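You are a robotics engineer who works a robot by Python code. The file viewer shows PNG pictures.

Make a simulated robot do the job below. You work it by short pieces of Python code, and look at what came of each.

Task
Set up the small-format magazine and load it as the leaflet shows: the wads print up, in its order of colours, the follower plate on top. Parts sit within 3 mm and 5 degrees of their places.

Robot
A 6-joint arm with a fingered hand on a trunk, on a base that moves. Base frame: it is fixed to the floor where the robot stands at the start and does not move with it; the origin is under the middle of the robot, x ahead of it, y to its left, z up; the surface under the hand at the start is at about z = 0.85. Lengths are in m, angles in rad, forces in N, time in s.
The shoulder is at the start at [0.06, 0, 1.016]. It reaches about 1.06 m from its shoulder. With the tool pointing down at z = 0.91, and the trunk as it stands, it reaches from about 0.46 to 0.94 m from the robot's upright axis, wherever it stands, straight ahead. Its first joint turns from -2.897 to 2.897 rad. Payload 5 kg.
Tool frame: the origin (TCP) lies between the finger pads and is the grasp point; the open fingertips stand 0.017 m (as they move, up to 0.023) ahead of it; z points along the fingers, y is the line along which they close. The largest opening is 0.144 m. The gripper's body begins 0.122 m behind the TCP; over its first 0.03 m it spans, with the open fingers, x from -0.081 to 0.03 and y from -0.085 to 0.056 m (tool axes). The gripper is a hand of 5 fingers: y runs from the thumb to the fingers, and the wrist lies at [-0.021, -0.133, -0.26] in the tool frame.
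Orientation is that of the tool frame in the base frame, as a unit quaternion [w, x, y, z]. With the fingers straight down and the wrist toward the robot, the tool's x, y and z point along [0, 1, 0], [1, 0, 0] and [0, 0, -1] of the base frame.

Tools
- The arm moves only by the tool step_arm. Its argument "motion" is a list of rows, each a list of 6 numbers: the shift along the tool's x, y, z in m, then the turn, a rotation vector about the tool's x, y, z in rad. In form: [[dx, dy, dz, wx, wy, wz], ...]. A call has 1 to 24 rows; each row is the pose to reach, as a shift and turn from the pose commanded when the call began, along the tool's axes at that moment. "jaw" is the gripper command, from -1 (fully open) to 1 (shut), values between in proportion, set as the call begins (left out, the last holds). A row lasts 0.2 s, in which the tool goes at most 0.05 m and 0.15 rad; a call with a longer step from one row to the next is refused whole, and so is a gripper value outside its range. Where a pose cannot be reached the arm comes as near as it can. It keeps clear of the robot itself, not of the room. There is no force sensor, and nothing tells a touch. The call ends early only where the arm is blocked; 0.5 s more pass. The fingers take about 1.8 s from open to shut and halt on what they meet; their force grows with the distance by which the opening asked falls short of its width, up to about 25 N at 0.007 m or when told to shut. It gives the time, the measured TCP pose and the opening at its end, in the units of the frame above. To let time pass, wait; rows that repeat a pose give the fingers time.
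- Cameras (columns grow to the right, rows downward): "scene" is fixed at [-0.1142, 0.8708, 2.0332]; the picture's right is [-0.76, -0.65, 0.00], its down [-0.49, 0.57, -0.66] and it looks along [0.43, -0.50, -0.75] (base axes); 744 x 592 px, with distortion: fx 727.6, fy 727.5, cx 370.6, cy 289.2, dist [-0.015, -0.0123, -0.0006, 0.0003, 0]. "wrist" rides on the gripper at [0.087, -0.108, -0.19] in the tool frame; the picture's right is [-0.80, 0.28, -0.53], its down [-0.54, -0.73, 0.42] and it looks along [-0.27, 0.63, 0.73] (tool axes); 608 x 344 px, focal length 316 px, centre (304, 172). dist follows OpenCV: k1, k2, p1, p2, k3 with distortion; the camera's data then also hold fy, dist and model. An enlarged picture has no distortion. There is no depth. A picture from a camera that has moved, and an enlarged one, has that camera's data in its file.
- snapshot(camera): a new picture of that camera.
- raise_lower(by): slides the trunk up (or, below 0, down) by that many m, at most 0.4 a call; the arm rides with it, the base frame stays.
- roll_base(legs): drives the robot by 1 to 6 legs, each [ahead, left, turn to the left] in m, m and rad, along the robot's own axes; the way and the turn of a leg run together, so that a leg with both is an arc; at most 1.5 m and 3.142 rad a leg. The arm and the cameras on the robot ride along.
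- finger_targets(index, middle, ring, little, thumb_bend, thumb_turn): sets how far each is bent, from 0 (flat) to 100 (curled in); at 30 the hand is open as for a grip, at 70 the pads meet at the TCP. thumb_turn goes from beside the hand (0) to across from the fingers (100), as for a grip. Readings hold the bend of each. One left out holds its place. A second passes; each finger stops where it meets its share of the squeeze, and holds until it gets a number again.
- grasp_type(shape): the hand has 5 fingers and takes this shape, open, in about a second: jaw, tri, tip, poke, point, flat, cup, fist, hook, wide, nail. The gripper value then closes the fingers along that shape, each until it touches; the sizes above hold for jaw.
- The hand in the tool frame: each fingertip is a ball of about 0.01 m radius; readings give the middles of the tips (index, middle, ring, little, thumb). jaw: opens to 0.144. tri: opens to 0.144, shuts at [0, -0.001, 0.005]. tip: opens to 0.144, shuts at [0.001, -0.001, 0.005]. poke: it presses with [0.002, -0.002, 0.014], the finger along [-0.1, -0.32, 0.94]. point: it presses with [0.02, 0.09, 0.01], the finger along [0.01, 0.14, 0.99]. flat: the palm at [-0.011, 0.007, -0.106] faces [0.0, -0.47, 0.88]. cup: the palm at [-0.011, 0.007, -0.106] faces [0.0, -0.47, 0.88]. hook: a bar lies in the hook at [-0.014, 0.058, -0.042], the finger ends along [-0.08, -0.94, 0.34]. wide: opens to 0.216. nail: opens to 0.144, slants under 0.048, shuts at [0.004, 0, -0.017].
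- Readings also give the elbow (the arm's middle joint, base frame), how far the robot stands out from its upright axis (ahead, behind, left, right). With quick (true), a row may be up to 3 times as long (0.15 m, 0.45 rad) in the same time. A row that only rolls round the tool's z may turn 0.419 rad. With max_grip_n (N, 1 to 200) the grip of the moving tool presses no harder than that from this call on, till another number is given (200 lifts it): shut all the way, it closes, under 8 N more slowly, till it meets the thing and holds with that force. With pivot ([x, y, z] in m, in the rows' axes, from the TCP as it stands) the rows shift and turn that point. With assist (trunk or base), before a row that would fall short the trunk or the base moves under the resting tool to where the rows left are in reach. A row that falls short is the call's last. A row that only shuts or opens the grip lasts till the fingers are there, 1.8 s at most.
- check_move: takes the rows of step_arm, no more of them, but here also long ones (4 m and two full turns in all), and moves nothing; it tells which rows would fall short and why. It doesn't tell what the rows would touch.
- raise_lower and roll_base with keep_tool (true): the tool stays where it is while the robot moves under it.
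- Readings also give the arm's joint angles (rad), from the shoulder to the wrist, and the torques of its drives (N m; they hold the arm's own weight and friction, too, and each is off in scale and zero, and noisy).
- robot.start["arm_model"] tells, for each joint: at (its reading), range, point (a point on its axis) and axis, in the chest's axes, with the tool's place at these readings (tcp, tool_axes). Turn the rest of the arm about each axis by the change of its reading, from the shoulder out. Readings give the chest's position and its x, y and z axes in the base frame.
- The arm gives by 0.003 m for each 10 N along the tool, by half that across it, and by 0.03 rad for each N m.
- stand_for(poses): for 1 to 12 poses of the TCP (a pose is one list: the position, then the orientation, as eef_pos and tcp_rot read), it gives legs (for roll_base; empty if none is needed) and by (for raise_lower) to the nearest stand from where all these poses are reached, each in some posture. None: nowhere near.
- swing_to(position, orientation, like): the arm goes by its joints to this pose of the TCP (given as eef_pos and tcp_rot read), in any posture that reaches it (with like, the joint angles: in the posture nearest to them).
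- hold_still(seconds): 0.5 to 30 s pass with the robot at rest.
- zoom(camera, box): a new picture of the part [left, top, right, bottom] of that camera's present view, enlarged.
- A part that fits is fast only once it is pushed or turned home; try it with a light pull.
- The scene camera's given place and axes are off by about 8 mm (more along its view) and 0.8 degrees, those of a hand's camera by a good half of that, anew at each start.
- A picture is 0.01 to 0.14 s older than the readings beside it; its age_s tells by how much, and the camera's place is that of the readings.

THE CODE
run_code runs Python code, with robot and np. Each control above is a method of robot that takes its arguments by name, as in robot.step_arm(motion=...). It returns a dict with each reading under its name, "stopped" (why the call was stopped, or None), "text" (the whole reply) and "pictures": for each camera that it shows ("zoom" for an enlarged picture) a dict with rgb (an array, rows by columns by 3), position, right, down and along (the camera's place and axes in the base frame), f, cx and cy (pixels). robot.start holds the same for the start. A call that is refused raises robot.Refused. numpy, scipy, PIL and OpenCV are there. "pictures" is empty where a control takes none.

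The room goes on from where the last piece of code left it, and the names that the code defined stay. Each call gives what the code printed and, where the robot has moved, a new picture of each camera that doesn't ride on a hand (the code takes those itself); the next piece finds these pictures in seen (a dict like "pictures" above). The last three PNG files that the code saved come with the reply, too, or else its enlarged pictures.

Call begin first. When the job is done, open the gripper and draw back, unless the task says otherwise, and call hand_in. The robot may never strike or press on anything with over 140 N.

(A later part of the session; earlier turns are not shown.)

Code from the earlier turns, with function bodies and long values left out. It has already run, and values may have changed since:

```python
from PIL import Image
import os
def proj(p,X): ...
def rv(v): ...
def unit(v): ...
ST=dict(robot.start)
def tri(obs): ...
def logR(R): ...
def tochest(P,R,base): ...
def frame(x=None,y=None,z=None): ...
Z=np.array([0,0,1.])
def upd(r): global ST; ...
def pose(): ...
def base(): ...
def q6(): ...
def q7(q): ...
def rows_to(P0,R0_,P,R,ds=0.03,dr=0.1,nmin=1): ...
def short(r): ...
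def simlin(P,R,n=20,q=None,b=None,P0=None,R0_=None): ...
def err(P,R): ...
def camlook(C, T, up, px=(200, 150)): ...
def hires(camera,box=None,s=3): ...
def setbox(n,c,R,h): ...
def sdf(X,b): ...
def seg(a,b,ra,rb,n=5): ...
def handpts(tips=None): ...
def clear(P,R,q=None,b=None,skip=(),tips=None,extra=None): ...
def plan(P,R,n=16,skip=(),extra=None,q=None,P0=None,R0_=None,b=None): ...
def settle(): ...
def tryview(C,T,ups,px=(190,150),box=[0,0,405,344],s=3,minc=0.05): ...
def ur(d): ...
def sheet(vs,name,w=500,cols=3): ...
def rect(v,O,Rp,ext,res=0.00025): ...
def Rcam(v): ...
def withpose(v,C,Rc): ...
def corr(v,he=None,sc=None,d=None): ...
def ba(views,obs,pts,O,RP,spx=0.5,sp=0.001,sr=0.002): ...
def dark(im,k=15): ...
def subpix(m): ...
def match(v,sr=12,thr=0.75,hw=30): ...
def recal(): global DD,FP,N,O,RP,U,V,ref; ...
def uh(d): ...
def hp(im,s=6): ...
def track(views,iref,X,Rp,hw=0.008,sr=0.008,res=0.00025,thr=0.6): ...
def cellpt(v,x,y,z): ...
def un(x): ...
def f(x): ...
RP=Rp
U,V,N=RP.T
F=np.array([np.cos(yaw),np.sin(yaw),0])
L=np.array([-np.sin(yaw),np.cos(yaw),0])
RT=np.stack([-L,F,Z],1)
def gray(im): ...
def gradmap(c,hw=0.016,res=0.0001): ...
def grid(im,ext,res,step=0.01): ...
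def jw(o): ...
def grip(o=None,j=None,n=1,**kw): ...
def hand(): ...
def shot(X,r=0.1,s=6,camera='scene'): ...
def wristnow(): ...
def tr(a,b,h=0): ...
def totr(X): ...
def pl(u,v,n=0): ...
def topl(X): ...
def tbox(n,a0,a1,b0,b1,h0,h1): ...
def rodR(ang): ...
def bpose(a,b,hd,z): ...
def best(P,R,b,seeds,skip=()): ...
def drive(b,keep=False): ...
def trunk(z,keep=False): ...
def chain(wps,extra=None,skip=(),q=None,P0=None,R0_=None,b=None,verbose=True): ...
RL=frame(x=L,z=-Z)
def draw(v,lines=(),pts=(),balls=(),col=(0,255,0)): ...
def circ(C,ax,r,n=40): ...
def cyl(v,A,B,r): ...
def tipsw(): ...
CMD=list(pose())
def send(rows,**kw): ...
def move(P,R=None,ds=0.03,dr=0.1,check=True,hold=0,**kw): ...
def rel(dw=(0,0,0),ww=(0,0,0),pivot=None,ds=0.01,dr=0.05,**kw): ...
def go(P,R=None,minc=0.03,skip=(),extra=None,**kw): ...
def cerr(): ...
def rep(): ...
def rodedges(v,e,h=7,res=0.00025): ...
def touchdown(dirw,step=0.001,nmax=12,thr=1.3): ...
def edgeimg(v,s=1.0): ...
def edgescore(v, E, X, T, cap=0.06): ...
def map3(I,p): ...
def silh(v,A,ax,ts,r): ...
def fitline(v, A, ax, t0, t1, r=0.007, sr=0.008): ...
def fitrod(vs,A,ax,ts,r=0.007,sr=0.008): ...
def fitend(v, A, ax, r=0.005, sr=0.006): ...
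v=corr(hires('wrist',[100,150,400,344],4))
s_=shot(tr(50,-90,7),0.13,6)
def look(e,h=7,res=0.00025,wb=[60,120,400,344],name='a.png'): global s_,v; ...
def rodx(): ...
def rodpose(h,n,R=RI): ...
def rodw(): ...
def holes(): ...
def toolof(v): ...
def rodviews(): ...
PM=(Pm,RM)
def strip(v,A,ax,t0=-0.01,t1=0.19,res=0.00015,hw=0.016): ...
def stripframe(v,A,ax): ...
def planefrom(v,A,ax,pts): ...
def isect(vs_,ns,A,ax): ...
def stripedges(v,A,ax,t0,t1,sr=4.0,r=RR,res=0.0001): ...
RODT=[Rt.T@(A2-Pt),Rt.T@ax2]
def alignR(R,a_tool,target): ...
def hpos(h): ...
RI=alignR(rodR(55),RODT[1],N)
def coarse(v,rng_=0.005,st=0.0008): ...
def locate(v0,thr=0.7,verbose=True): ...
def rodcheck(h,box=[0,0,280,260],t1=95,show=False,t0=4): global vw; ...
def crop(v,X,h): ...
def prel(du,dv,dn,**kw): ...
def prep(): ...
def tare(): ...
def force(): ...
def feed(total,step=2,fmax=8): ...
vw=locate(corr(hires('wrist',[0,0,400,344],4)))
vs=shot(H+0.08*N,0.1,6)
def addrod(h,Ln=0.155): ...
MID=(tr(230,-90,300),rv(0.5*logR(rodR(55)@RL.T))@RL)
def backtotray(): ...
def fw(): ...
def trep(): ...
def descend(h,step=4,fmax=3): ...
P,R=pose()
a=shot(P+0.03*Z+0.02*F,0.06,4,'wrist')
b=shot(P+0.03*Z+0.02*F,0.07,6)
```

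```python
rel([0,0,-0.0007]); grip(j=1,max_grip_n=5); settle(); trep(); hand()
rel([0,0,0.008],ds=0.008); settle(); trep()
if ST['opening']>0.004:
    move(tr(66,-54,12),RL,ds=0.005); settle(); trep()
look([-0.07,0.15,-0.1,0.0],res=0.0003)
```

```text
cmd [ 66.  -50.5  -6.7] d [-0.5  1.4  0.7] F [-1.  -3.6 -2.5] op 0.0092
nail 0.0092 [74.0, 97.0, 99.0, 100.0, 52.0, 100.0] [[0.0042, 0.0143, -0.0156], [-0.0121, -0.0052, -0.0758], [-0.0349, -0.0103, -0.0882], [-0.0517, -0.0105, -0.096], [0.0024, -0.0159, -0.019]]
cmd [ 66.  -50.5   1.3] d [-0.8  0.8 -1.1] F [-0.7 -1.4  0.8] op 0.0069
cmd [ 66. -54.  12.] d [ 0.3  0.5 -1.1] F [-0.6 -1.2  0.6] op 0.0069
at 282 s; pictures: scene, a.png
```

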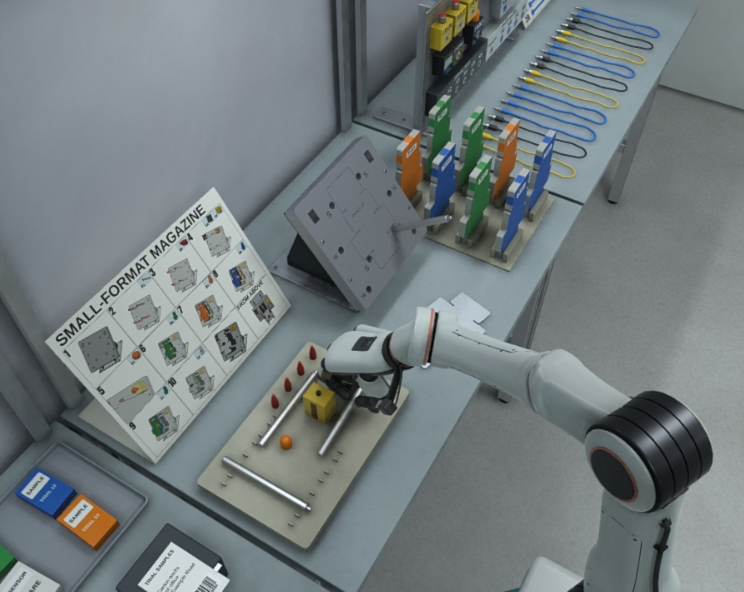

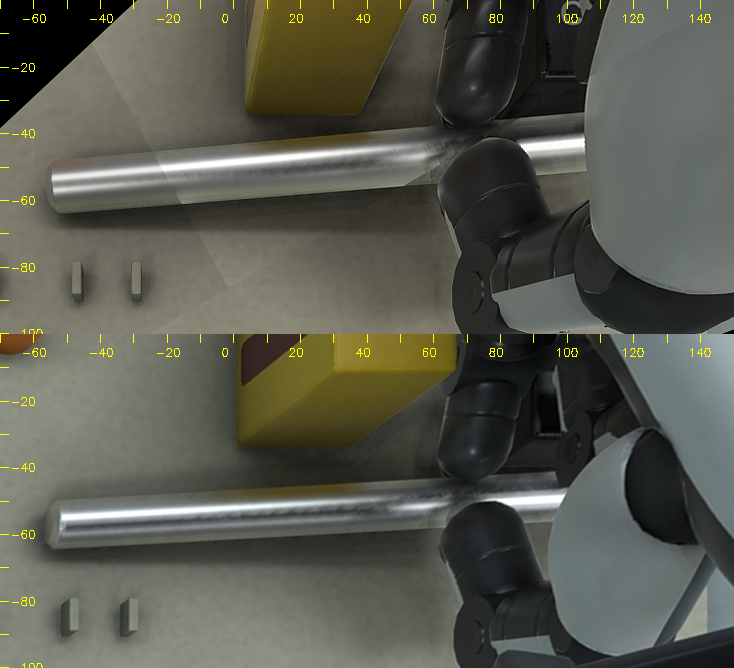

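```python
move(tr(66,-60,24),RL,ds=0.004)
move(tr(101,-66,24),RL,ds=0.005); move(tr(130,-82,22),RL,ds=0.005); move(tr(165,-82,5),RL,ds=0.005); settle(); tare(); trep()
descend(-3,2,2)
look([0.02,0.25,-0.135,-0.04],res=0.0003)
```

```text
cmd [165. -82.   5.] d [-0.  -0.7 -0.4] F [0. 0. 0.] op 0.0066
cmd [165. -82.  -3.] d [ 0.4 -0.1  1.3] F [-0.2 -0.4 -2.8] op 0.0064
touch
at 294 s; pictures: scene, a.png
```

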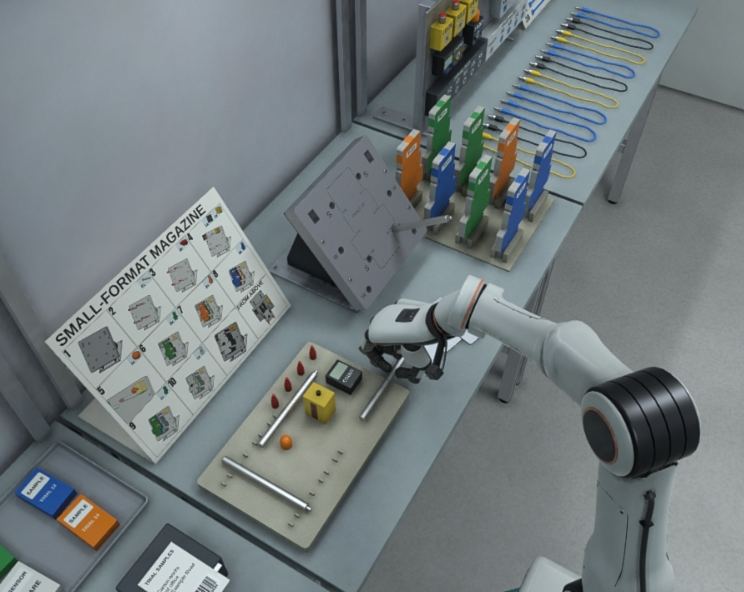

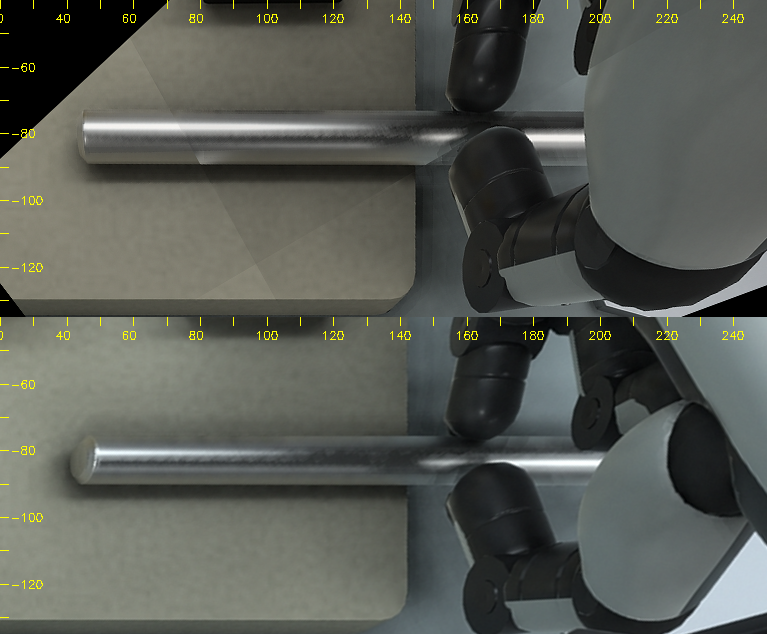

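```python
def letgo():
    grip(0.013); grip(0.017); robot.hold_still(seconds=1.0); grip(0.022); upd(robot.hold_still(seconds=1.0))
    rel([0,0,0.025],ds=0.005); rel([0,0,0.045],ds=0.02)
rel([0,0,0.001]); letgo()
upd(robot.grasp_type(shape='tri')); grip(0.028,max_grip_n=25)
move(tr(172,-82,35),RL,ds=0.012); settle()
look([0.02,0.25,-0.135,-0.04],res=0.0003)
```

```text
at 307 s; pictures: scene, a.png
```

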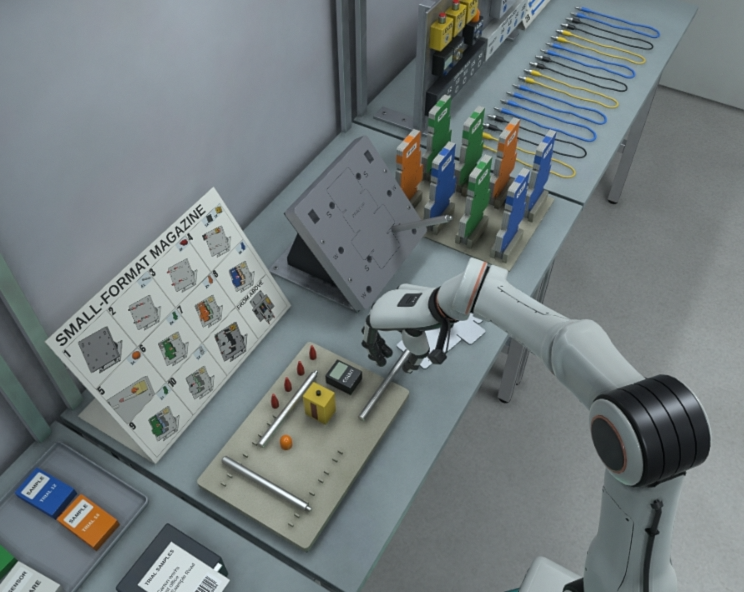

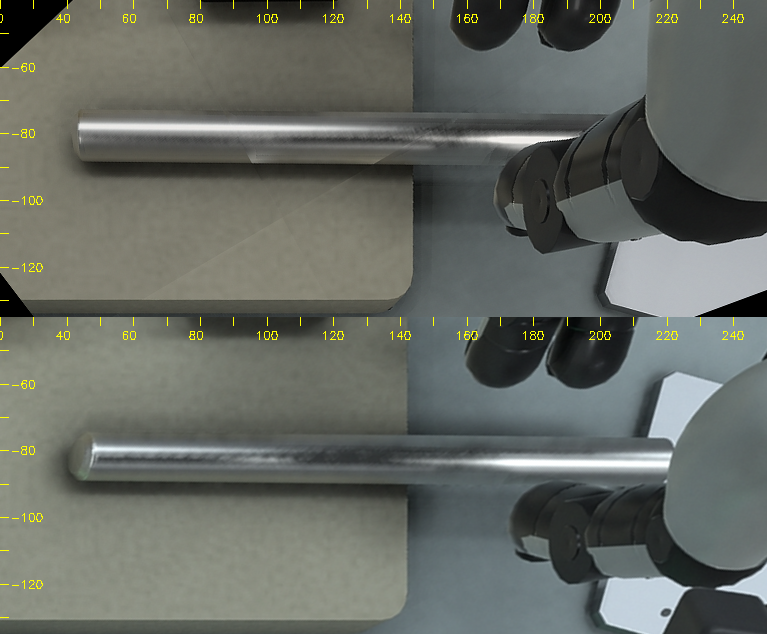

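```python
def trigrab(a,b,sl,a0):
    global RODT
    Rg=rv([0,0,sl])@RL
    move(tr(a,b+0.7,28),Rg,ds=0.008); move(tr(a,b+0.7,11),Rg,ds=0.005); settle()
    grip(0.018); grip(j=1,max_grip_n=7); settle(); grip(j=1,max_grip_n=15); settle()
    rel([0,0,0.015],ds=0.004); settle(); hand()
    assert 0.007<ST['opening']<0.013
    RODT=[np.array([(a-a0)/1000,-0.001,0.0055]),np.array([-1.,0,-0.012])]
    move(tr(a,b,200),RL,ds=0.02)
def measure():
    global vw,vs,RODT
    go(*PM,extra=rodx(),ds=0.02,dr=0.07); settle()
    vw,vs=rodviews(); Pt,Rt=toolof(vw); A,ax=Pt+Rt@RODT[0],unit(Rt@RODT[1])
    ew=stripedges(vw,A,ax,4,100,sr=6); es=stripedges(vs,A,ax,4,55,sr=5)
    # the scene gives the offset near the end; the grip point is taken as known
    g=Pt+Rt@np.array([0,0,0.004]); og=(g-A)@stripframe(vs,A,ax)[:,1]*1000
    es=[(30,np.mean([es[0][1],es[1][1]])),(RODT[0][0]*1000,og)]
    A2,ax2=isect([vw,vs],[planefrom(vw,A,ax,ew),planefrom(vs,A,ax,es)],A,ax)
    RODT=[Rt.T@(A2-Pt),Rt.T@ax2]; print(RODT,RODT[0]+RODT[0][0]*RODT[1])
    Image.fromarray(np.vstack([strip(x,A2,ax2,hw=0.011,res=0.0002) for x in (vw,vs)])).save('a.png')
trigrab(172,-82.3,-0.008,42.5)
go(*MID,extra=rodx(),ds=0.02,dr=0.07)
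measure()
```

```text
tri 0.0077 [68.0, 68.0, 100.0, 100.0, 68.0, 100.0] [[0.0124, 0.0137, 0.006], [-0.0124, 0.0132, 0.0052], [-0.0354, -0.0066, -0.0922], [-0.0512, -0.0072, -0.0998], [0.0004, -0.016, 0.0044]]
edges [-0.78  1.46  6.9 ] 1.98
edges [-1.66 -0.42  7.  ] 1.83
[array([ 0.1295, -0.0024,  0.0047]), array([-0.9996,  0.0236, -0.0174])] [0.0001 0.0006 0.0024]
at 323 s; pictures: scene, a.png
```

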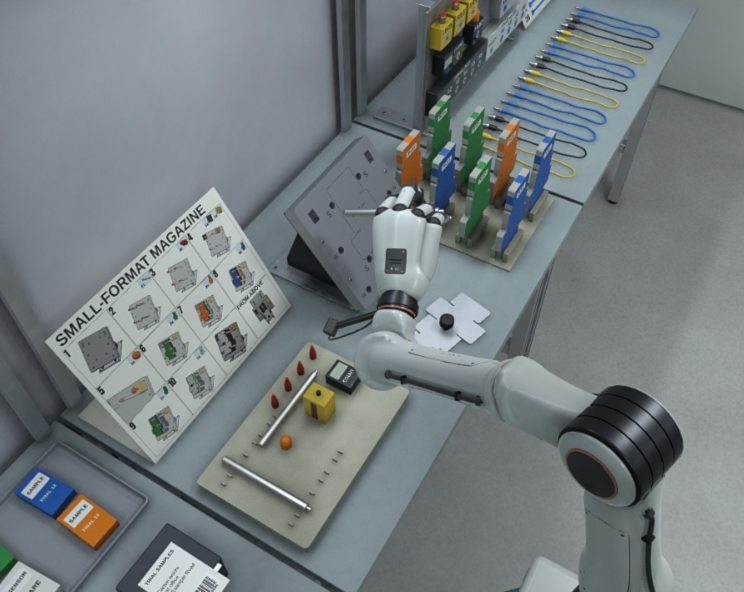

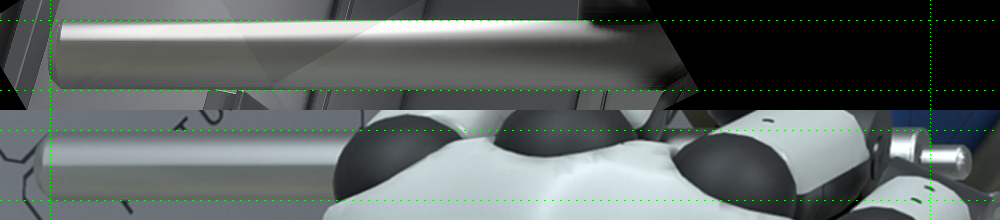

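```python
def approach(h,ang=55,bias=1.0):
    global RI
    RI=alignR(rodR(ang),RODT[1],N)
    q=chain([rodpose(h,80,RI),rodpose(h,22,RI)],extra=rodx()); chain([rodpose(h,-33,RI)],q=q,P0=rodpose(h,22,RI)[0],R0_=RI)
    go(*rodpose(h,80,RI),extra=rodx(),minc=0.015,ds=0.02,dr=0.07); go(*rodpose(h,22,RI),extra=rodx(),minc=0.005,ds=0.015); settle()
    d,A,ax=rodcheck(h); prel(-d[0]-bias,-d[1],-(d[2]-5),ds=0.004); settle()
    d,A,ax=rodcheck(h,show=True); return d
d=approach('ll')
```

```text
[ 0.27  0.25  1.89 -2.23  1.6   1.06] {'s': 0.215, 'j2': 0.17, 'c': (0.064, 'magbase')}
   [ 0.25  0.41  1.76 -2.24  1.63  1.07] {'s': 0.205, 'j2': 0.26, 'c': (0.008, 'magbase')}
   [ 0.23  0.56  1.62 -2.24  1.66  1.07] {'s': 0.191, 'j2': 0.42, 'c': (0.059, 'caps')}
locate n 20 res 0.06 shift [1.9 0.1 1.4] [ 1.4 -1.6  0.1]
edges [-0.88 -0.35  6.7 ] 1.89
end [ 0.06 -0.52 20.11] tilt deg [0.49 0.28]
locate n 22 res 0.04 shift [1.3 0.3 0.6] [-0.2  0.8  0.5]
edges [-0.97 -0.31  6.71] 1.87
end [-0.98 -0.25  4.76] tilt deg [0.5  0.34]
at 329 s; pictures: scene, a.png
```

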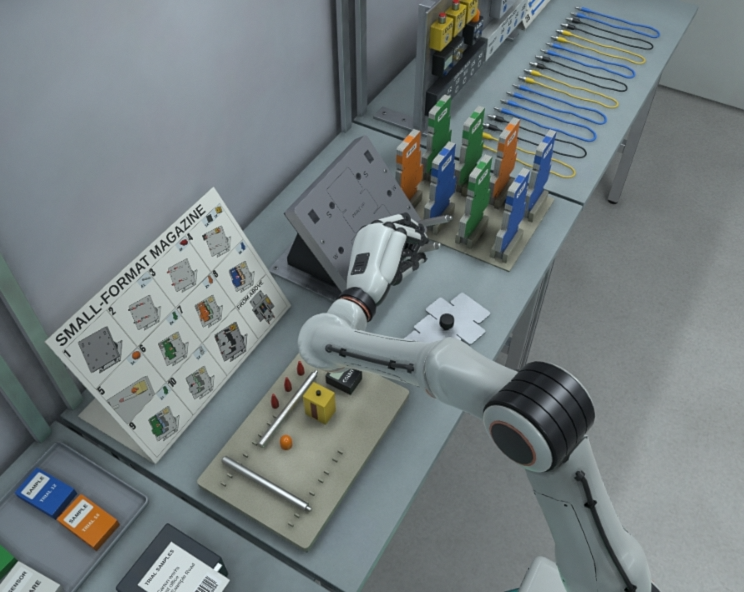

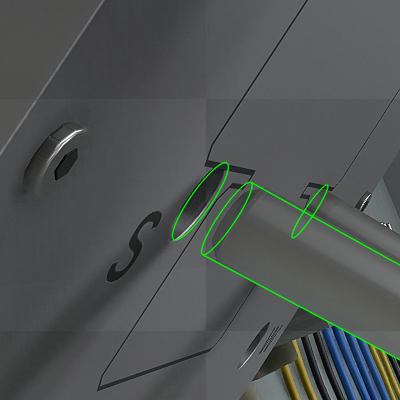

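```python
def feed(total,step=2,fmax=8,verbose=False):
    done=0; log=[]
    while done<total-1e-6:
        s=min(step,total-done); prel(0,0,-s); settle(); done+=s; f=force(); log.append((done,np.round(f,1).tolist()))
        if -f[2]>fmax: print(log[-4:],'force stop'); return done
    print(log[-4:]); return done
def insert(h,d):
    prel(0,-d[1],-2); settle(); tare()
    x=feed(12,2,4)
    if x<12: rodcheck(h,show=True,t0=15); return False
    x=feed(18,3,5)
    if x<18: rodcheck(h,show=True,t0=35); return False
    x=feed(9,1.5,10); rodcheck(h,show=True,t0=40); return True
print(insert('ll',d))
```

```text
[(6, [-0.8, 0.7, 0.1]), (8, [-0.8, 0.2, 0.6]), (10, [-1.0, 0.4, 0.1]), (12, [-1.0, 0.2, 0.8])]
[(9, [-1.5, 0.4, 1.1]), (12, [-0.7, 0.4, 1.0]), (15, [-1.0, 0.5, 0.8]), (18, [-1.7, 0.4, 0.8])]
[(4.5, [-2.4, 1.4, -2.8]), (6.0, [-2.2, 1.0, -5.0]), (7.5, [-2.1, 0.8, -6.0]), (9.0, [-1.5, 0.8, -9.3])]
locate: few 1 [ 0.0027 -0.0007 -0.0007]
edges [-1.98 -0.74  6.75] 1.96
end [  2.47  -1.63 -33.59] tilt deg [0.4  1.05]
True
at 349 s; pictures: scene, a.png
```

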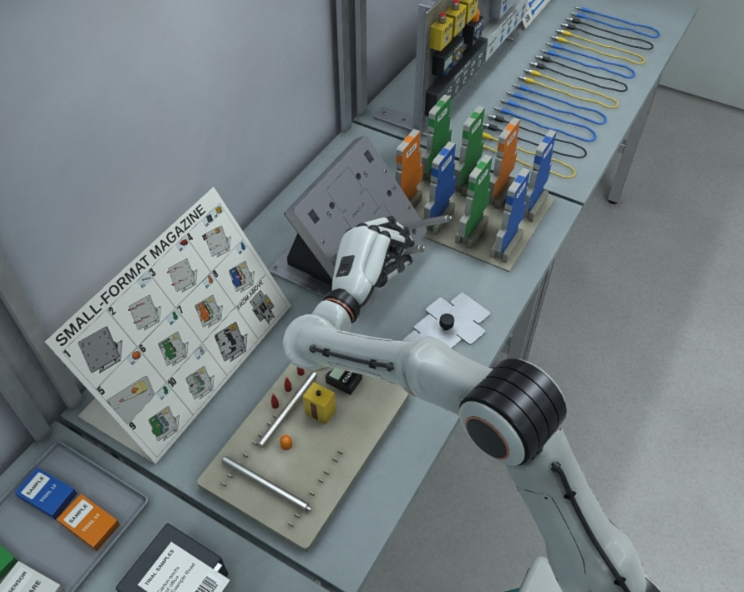

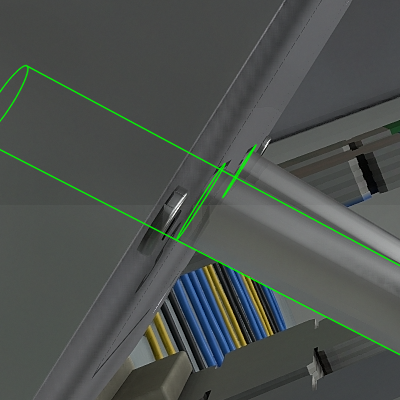

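```python
def release_rod(h):
    prel(0,0,4); grip(0.016); grip(0.03); settle()
    rel(0.012*N); rel(-0.05*CMD[1][:,2],ds=0.01); rel(0.07*N-0.02*CMD[1][:,2],ds=0.02); settle()
    vw=locate(corr(hires('wrist',[0,0,400,344],4))); H=hpos(h)
    Image.fromarray(strip(vw,H-0.03*N,N,t1=0.2,hw=0.013,res=0.0002)).save('a.png'); addrod(h)
release_rod('ll'); backtotray()
go(tr(-90,0,170),RL); settle()
look([-0.21,0.1,-0.13,0.1],res=0.0005,wb=[0,0,400,344],name='b.png')
```

```text
locate n 22 res 0.03 shift [1.3 0.3 0.7] [-0.7 -1.2  0.2]
at 365 s; pictures: scene, a.png, b.png
```

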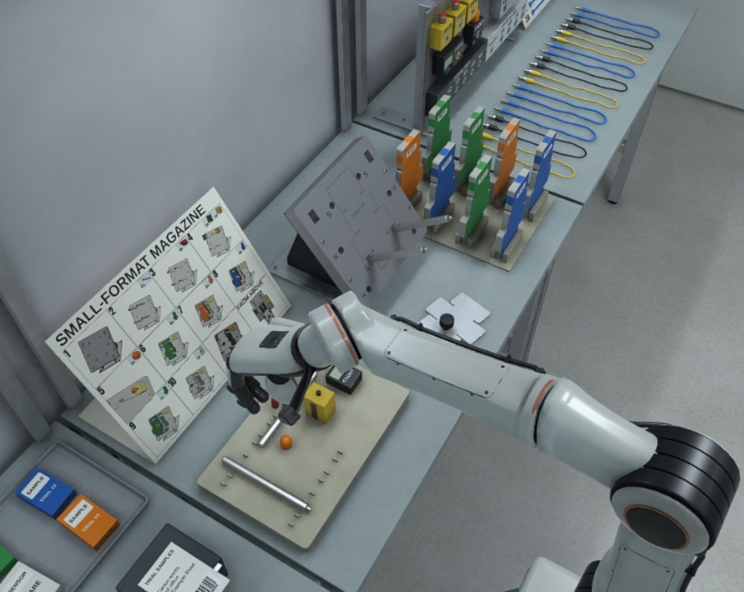

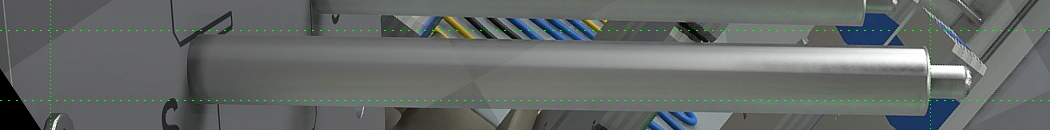

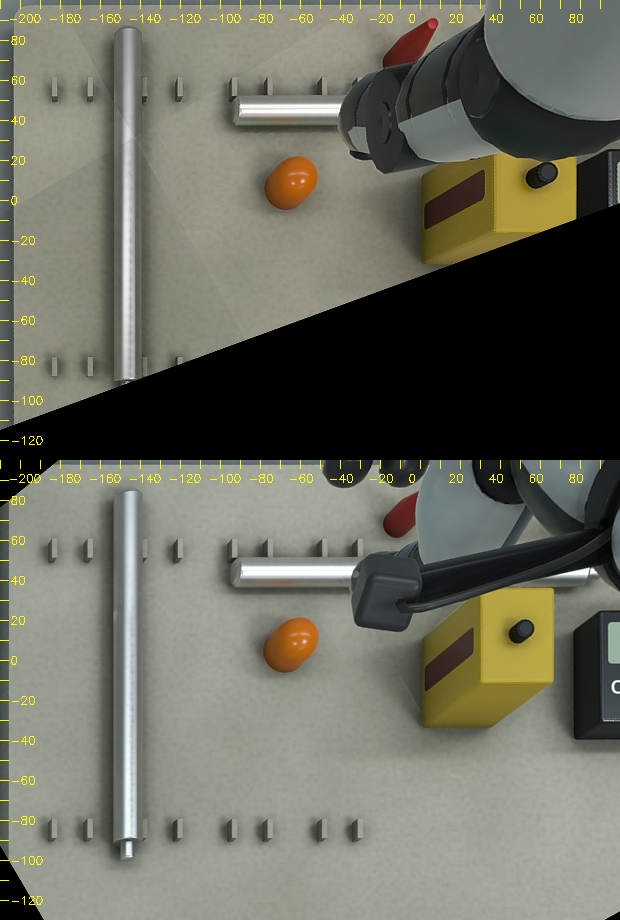

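```python
RF=frame(x=F,z=-Z)
q=chain([(tr(-146,-30,150),RF),(tr(-146,-30,-6),RF),(tr(-149,-145,0),RF),(tr(-149,-155,11),RF),(tr(-149,-155,200),RF),(tr(50,-120,280),rv(0.5*logR(MID[1]@RF.T))@RF),MID,PM])
```

```text
[-0.32  0.29  1.49 -1.24  1.94  1.33] {'s': 0.151, 'j2': -0.04, 'c': (0.118, 'ocap')}
   [-0.32  0.42  1.71 -1.09  1.56  1.7 ] {'s': 0.153, 'j2': 0.29, 'c': (-0.026, 'tray')}
   [-0.41  0.15  2.07 -1.06  1.52  1.83] {'s': 0.183, 'j2': 0.15, 'c': (-0.025, 'tray')}
   [-0.42  0.11  2.09 -1.06  1.55  1.81] {'s': 0.21, 'j2': 0.11, 'c': (-0.006, 'tray')}
   [-0.42 -0.05  1.78 -1.29  2.08  1.3 ] {'s': 0.166, 'j2': -0.05, 'c': (0.005, 'tray')}
   [-0.05 -0.16  1.78 -1.35  1.63  0.68] {'s': 0.167, 'j2': -0.16, 'c': (0.176, 'tray')}
   [ 0.38 -0.15  1.8  -1.02  0.85  0.17] {'s': 0.162, 'j2': -0.18, 'c': (0.11, 'rod_ll')}
   [ 0.3   0.16  2.05 -2.65  1.53  1.72] {'s': 0.151, 'j2': -0.17, 'c': (0.054, 'rod_ll')}
at 365 s; pictures: none, as the robot has not moved
```

```python
go(tr(-146,-30,150),RF)
upd(robot.grasp_type(shape='nail')); grip(0.023)
move(tr(-146,-30,40),RF,ds=0.02); move(tr(-146,-30,14),RF,ds=0.01); settle(); tare()
look([-0.2,-0.08,-0.12,0.1],res=0.0004)
```

```text
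at 376 s; pictures: scene, a.png
```

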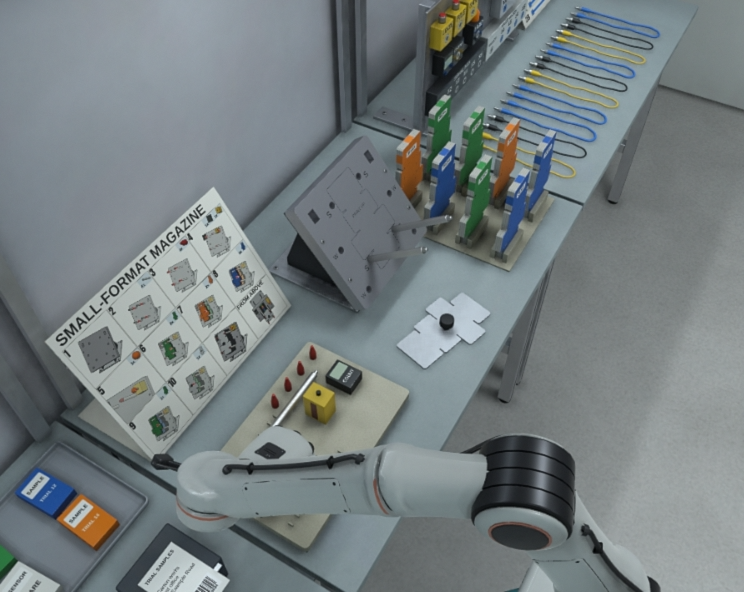

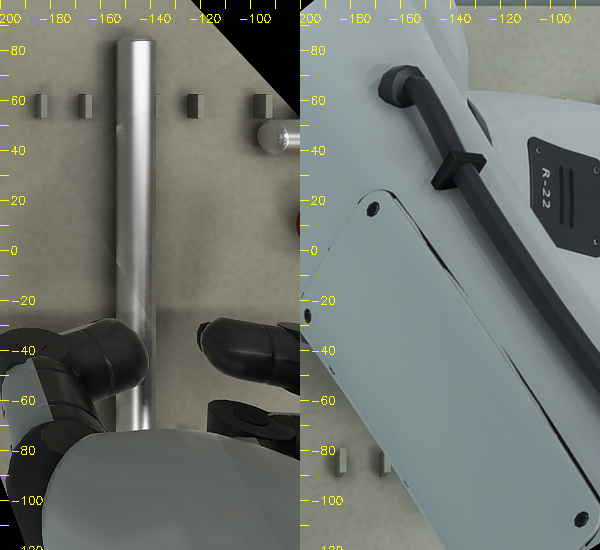

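```python
descend(-6.7,3,3)
grip(j=1,max_grip_n=5); settle(); trep()
rel([0,0,0.008],ds=0.008); settle(); trep()
assert ST['opening']>0.004
move(tr(-149,-30,10),RF,ds=0.004); move(tr(-149,-144,10),RF,ds=0.005); move(tr(-149,-144,5),RF,ds=0.005); settle(); tare()
descend(-3,2,1.5)
look([-0.2,-0.08,-0.2,0.02],res=0.0004)
```

```text
cmd [-146.   -30.    -6.7] d [0.7 0.1 0.6] F [ 0.3 -0.1 -1.2] op 0.0237
cmd [-146.   -30.    -6.7] d [0.5 0.2 0.4] F [-0.3 -0.2  0.7] op 0.0095
cmd [-146.   -30.     1.3] d [ 0.9 -1.6 -1. ] F [-0.3  0.   0.6] op 0.0075
cmd [-149. -144.   -3.] d [0.8 0.2 0.3] F [-0.1 -0.2  0.2] op 0.0074
at 398 s; pictures: scene, a.png
```

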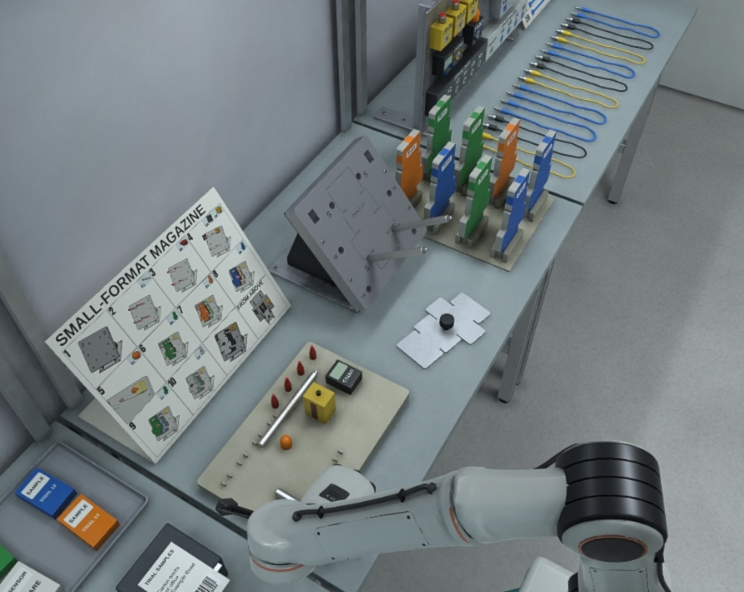

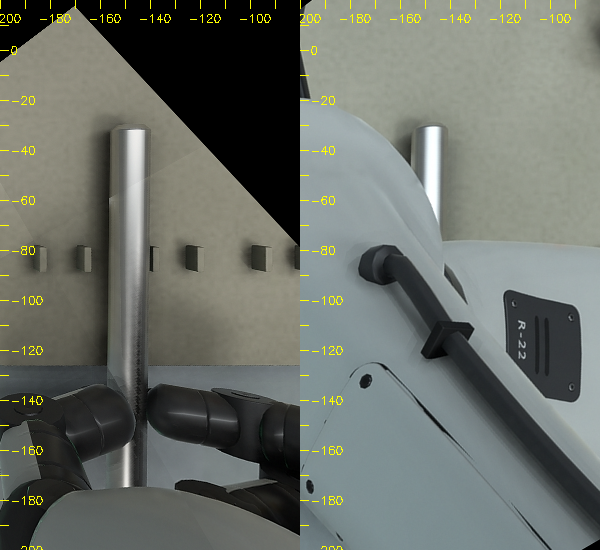

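```python
move(tr(-149,-141,-3),RF,ds=0.003); settle(); tare(); descend(-5,1,1.2)
letgo()
upd(robot.grasp_type(shape='tri')); grip(0.028,max_grip_n=25)
move(tr(-149,-154,35),RF,ds=0.012); settle()
def lookw(e,h=7,res=0.0004,wb=[60,120,400,344],name='a.png'):
    global v
    v=corr(hires('wrist',wb,3)); Image.fromarray(rodedges(v,e,h,res)).save(name)
lookw([-0.19,-0.11,-0.18,0.0],res=0.0003)
```

```text
cmd [-149. -141.   -4.] d [-0.2 -1.4  0.9] F [-0.2 -0.9 -2.1] op 0.0069
touch
at 413 s; pictures: scene, a.png
```

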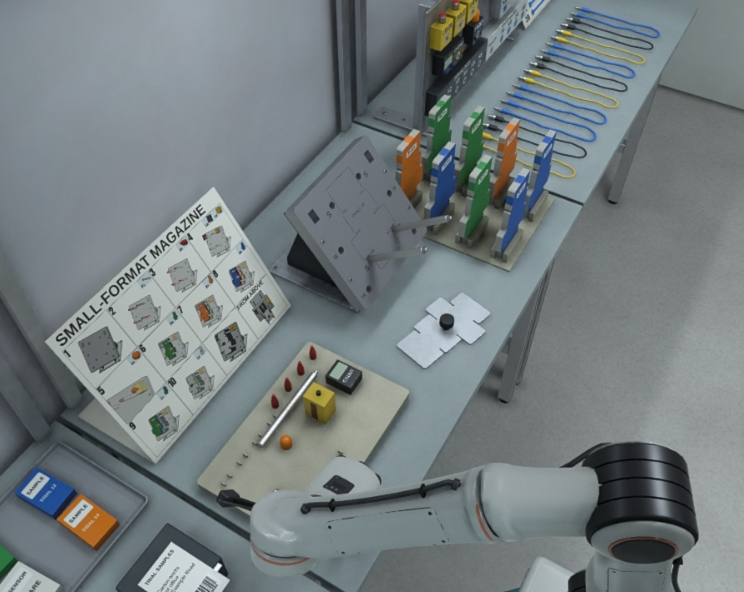

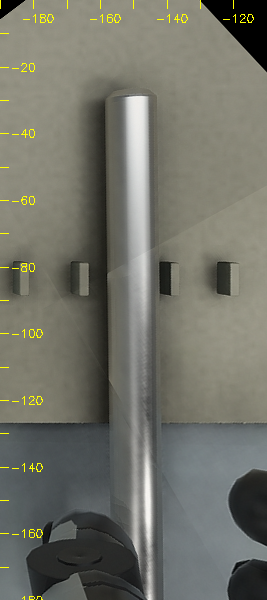

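```python
def trigrab2(a,b,Rg,dist):
    global RODT
    c=tr(a,b,0)+0.0007*Rg[:,1]
    move(c+0.028*Z,Rg,ds=0.008); move(c+0.011*Z,Rg,ds=0.005); settle()
    grip(0.018); grip(j=1,max_grip_n=7); settle(); grip(j=1,max_grip_n=15); settle()
    rel([0,0,0.015],ds=0.004); settle(); hand()
    assert 0.007<ST['opening']<0.013
    RODT=[np.array([dist/1000,-0.001,0.0055]),np.array([-1.,0,-0.012])]
    move(tr(a,b,200),Rg,ds=0.02)
trigrab2(-149.6,-154,rv([0,0,0.009])@RF,126.7)
go(tr(50,-120,280),rv(0.5*logR(MID[1]@RF.T))@RF,extra=rodx(),ds=0.02,dr=0.07)
go(*MID,extra=rodx(),ds=0.02,dr=0.07)
measure(); os.rename('a.png','b.png')
d=approach('ur')
```

```text
tri 0.0114 [68.0, 68.0, 100.0, 100.0, 67.0, 100.0] [[0.0123, 0.0136, 0.0048], [-0.0127, 0.0144, 0.0053], [-0.035, -0.0063, -0.0932], [-0.0526, -0.008, -0.1007], [0.0005, -0.0154, 0.0035]]
edges [-1.01 -0.21  6.88] 1.94
edges [1.71 1.14 6.95] 1.85
[array([ 0.1266, -0.0005,  0.0086]), array([-0.9996,  0.0008, -0.0277])] [ 0.     -0.0004  0.005 ]
   [ 0.39  0.46  1.32 -2.07  1.37  0.77] {'s': 0.151, 'j2': 0.17, 'c': (0.067, 'rod_ll')}
   [ 0.36  0.61  1.17 -2.07  1.4   0.76] {'s': 0.135, 'j2': 0.47, 'c': (0.015, 'plate')}
   [ 0.34  0.77  1.   -2.07  1.42  0.73] {'s': 0.112, 'j2': 0.62, 'c': (0.015, 'plate')}
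locate n 10 res 0.05 shift [1. 0. 0.] [-1.7 -0.2  2.9]
edges [ 0.19 -0.35  6.83] 1.95
end [-0.18  1.33 18.89] tilt deg [ 0.25 -0.42]
locate n 13 res 0.08 shift [ 1.3  0.5 -0.1] [-2.3 -0.1  1.6]
edges [0.56 0.25 6.75] 1.95
end [-1.8   0.71  5.67] tilt deg [ 0.28 -0.28]
at 439 s; pictures: scene, b.png, a.png
```

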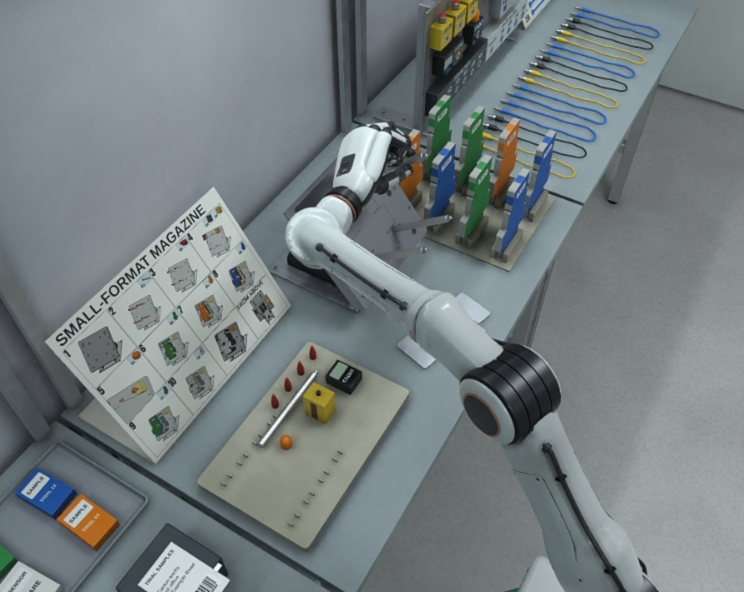

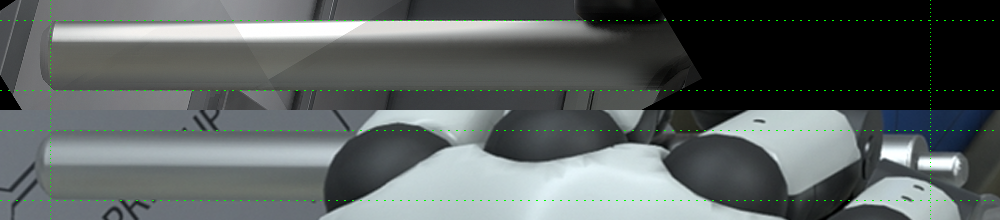

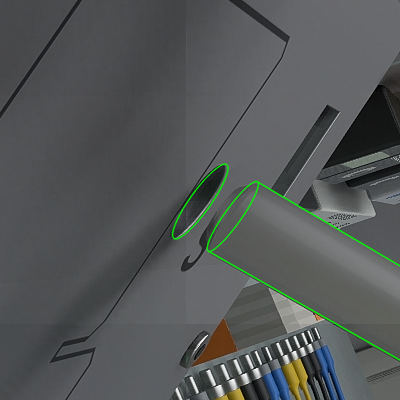

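```python
RODT[0][0]+=0.0015
prel(1.2,0,0)
ok=insert('ur',d); print(ok)
```

```text
[(6, [0.3, 0.3, 0.6]), (8, [0.4, 0.2, 0.9]), (10, [-0.0, 0.0, 0.5]), (12, [0.4, 0.3, 0.6])]
[(9, [0.0, 0.3, 0.7]), (12, [-0.3, 0.4, 0.8]), (15, [-0.3, 0.1, 0.9]), (18, [-0.2, 0.8, 1.3])]
[(4.5, [-0.2, 0.7, -4.4]), (6.0, [-0.4, 0.4, -6.0]), (7.5, [-0.2, 0.3, -9.0]), (9.0, [-0.1, 0.8, -10.2])] force stop
locate n 7 res 0.08 shift [ 1.6 -0.9 -0.3] [ 0.3 -1.   1.3]
edges [-0.76 -0.36  6.78] 1.98
end [  0.24  -0.23 -31.98] tilt deg [0.12 0.19]
True
at 459 s; pictures: scene, a.png
```

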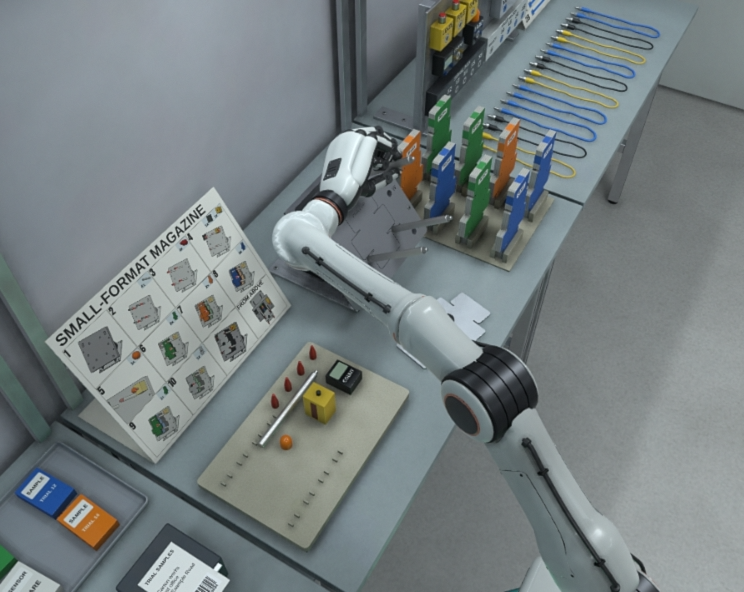

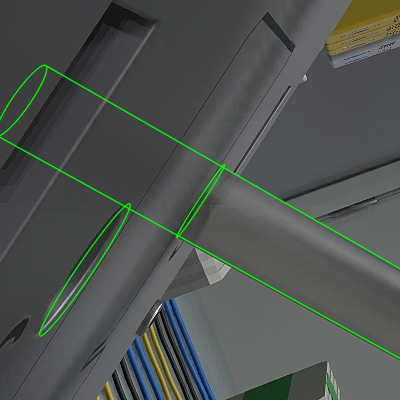

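```python
release_rod('ur'); os.rename('a.png','b.png'); backtotray()
go(tr(-82,44,120),RL); upd(robot.grasp_type(shape='tip')); grip(0.02)
move(tr(-82,44.8,45),RL,ds=0.02); settle(); tare()
look([-0.13,0.13,-0.01,0.09],res=0.0003)
print('ocap',[round(x,1) for x in totr(tri([(v,*proj(v,tr(-63,7,24))[0]),(s_,*proj(s_,tr(-63,7,24))[0])])[0])])
```

```text
locate n 6 res 0.04 shift [0.6 0.2 0.5] [-1.2 -0.8  1.2]
ocap [np.float64(-63.0), np.float64(7.0), np.float64(24.0)]
at 480 s; pictures: scene, b.png, a.png
```

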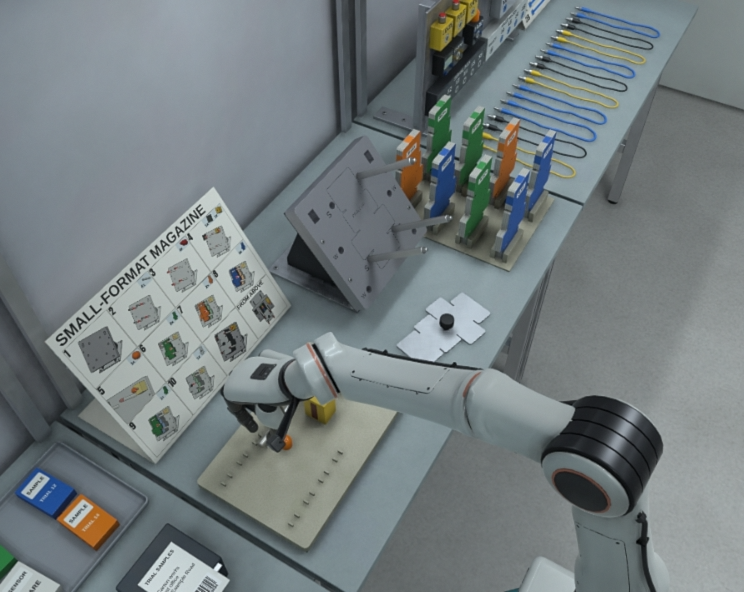

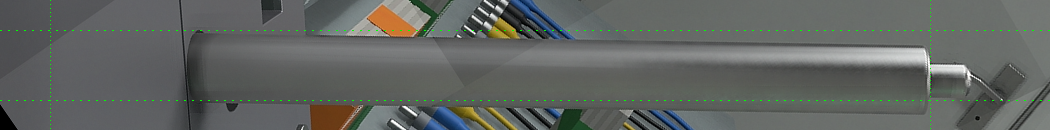

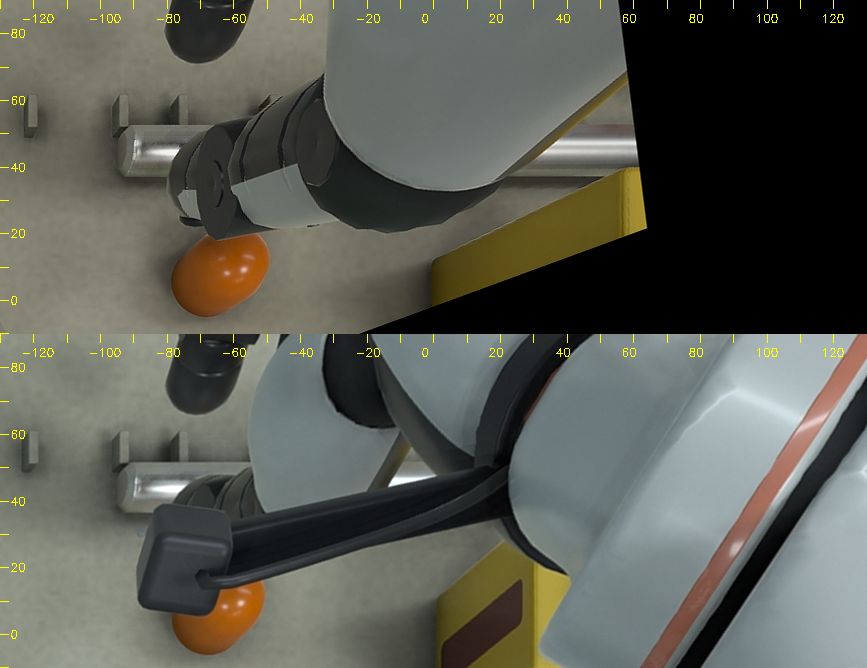

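```python
grip(0.013); move(tr(-82,44.8,30),RL,ds=0.005); settle(); tare()
descend(22.5,2,2.5)
grip(j=1,max_grip_n=7); settle(); trep(); hand()
for k in range(3):
    rel(0.01*L,ds=0.003); settle(); trep()
lookw([-0.2,0.0,0.0,0.09],res=0.0003)
```

```text
cmd [-82.   44.8  22.5] d [ 0.2 -0.3  0.4] F [-0.2  0.6 -0.8] op 0.0122
cmd [-82.   44.8  22.5] d [0.3 0.5 1.1] F [-1.7 -2.2 -2. ] op 0.005
tip 0.005 [65.0, 99.0, 100.0, 100.0, 72.0, 100.0] [[0.0008, 0.0148, 0.0061], [-0.0115, -0.005, -0.0801], [-0.035, -0.0089, -0.0898], [-0.051, -0.0083, -0.0984], [0.0014, -0.0099, 0.0028]]
cmd [-92.   44.8  22.5] d [ 0.3 -0.4  1.4] F [-1.9  0.4 -4.8] op 0.0038
cmd [-102.    44.8   22.5] d [ 0.2 -0.7  0.7] F [-1.3  0.5 -4.8] op 0.0037
cmd [-112.    44.8   22.5] d [1.7 1.7 1.3] F [-0.9  1.1 -4. ] op 0.0037
at 493 s; pictures: scene, a.png
```

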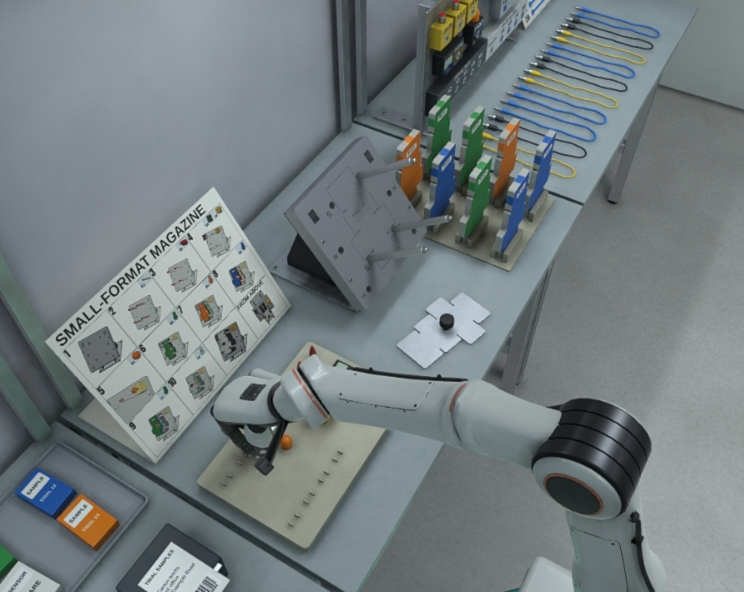

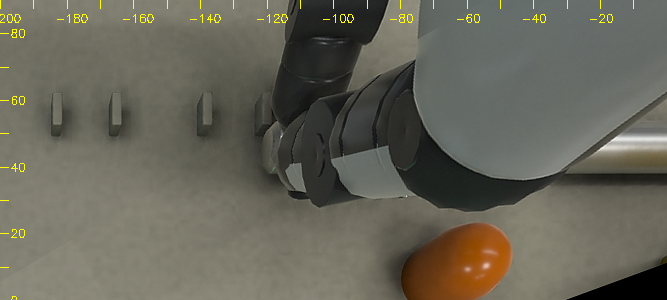

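```python
move(tr(-116,41,22.5),RL,ds=0.002); settle(); trep()
for a_ in (-140,-165,-186):
    move(tr(a_,41,22.5),RL,ds=0.003); settle(); trep()
    if ST['opening']<0.002: break
lookw([-0.23,0.0,0.0,0.09],res=0.0003)
```

```text
cmd [-116.    41.    22.5] d [ 0.2 -0.2  1.2] F [-0.3  0.8 -4.3] op 0.0037
cmd [-140.    41.    22.5] d [0.9 1.1 2.1] F [-0.7  0.7 -4.7] op 0.0037
cmd [-165.    41.    22.5] d [ 0.3 -0.7  1.3] F [-0.9  1.9 -4.7] op 0.0037
cmd [-186.    41.    22.5] d [-0.1 -0.2  2.4] F [-0.5  1.6 -4.1] op 0.0037
at 502 s; pictures: scene, a.png
```

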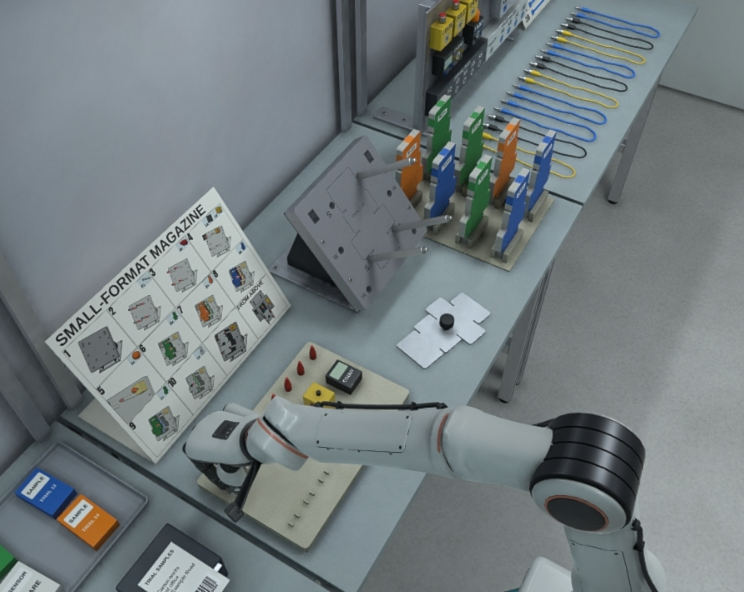

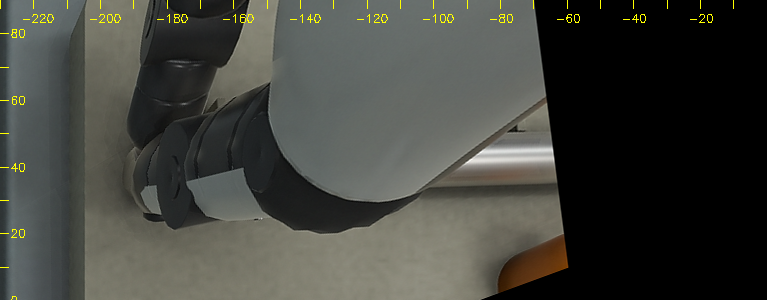

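```python
move(tr(-193,41,22.5),RL,ds=0.002); settle()
grip(0.008); grip(0.014); upd(robot.hold_still(seconds=1.0)); rel([0,0,0.02],ds=0.005); move(tr(-150,42,80),RL,ds=0.02)
upd(robot.grasp_type(shape='nail')); grip(0.022,max_grip_n=25)
move(tr(-102,42,45),RL,ds=0.02); settle()
lookw([-0.23,0.0,0.0,0.09],res=0.0003)
```

```text
at 514 s; pictures: scene, a.png
```

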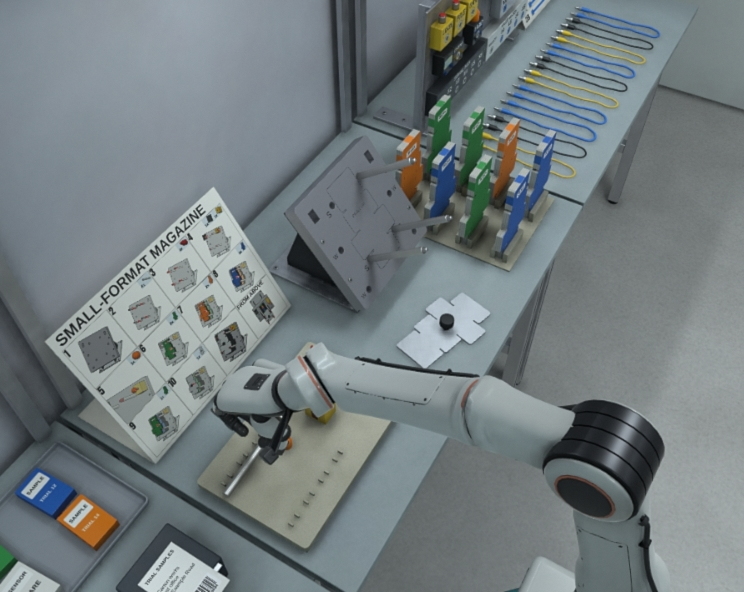

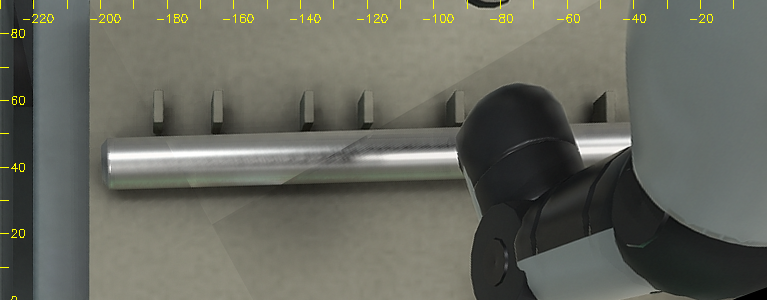

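```python
move(tr(-103.5,43.5,14),RL,ds=0.008); settle(); tare()
descend(-6.7,3,2.5)
grip(j=1,max_grip_n=5); settle(); trep()
rel([0,0,0.008],ds=0.008); settle(); trep()
assert ST['opening']>0.004
move(tr(-103.5,38,14),RL,ds=0.004); settle(); trep()
lookw([-0.23,0.0,0.0,0.09],res=0.0003)
```

```text
cmd [-103.5   43.5   -6.7] d [ 0.5 -0.8  0.9] F [ 0.4 -2.2 -1. ] op 0.0215
cmd [-103.5   43.5   -6.7] d [ 0.1 -0.7  0.5] F [-0.7 -0.6 -0.8] op 0.0098
cmd [-103.5   43.5    1.3] d [ 1.3 -0.6 -1.1] F [-0.   0.5 -0. ] op 0.0077
cmd [-103.5   38.    14. ] d [-0.4  0.3 -1.1] F [0.3 0.3 0.4] op 0.0076
at 527 s; pictures: scene, a.png
```

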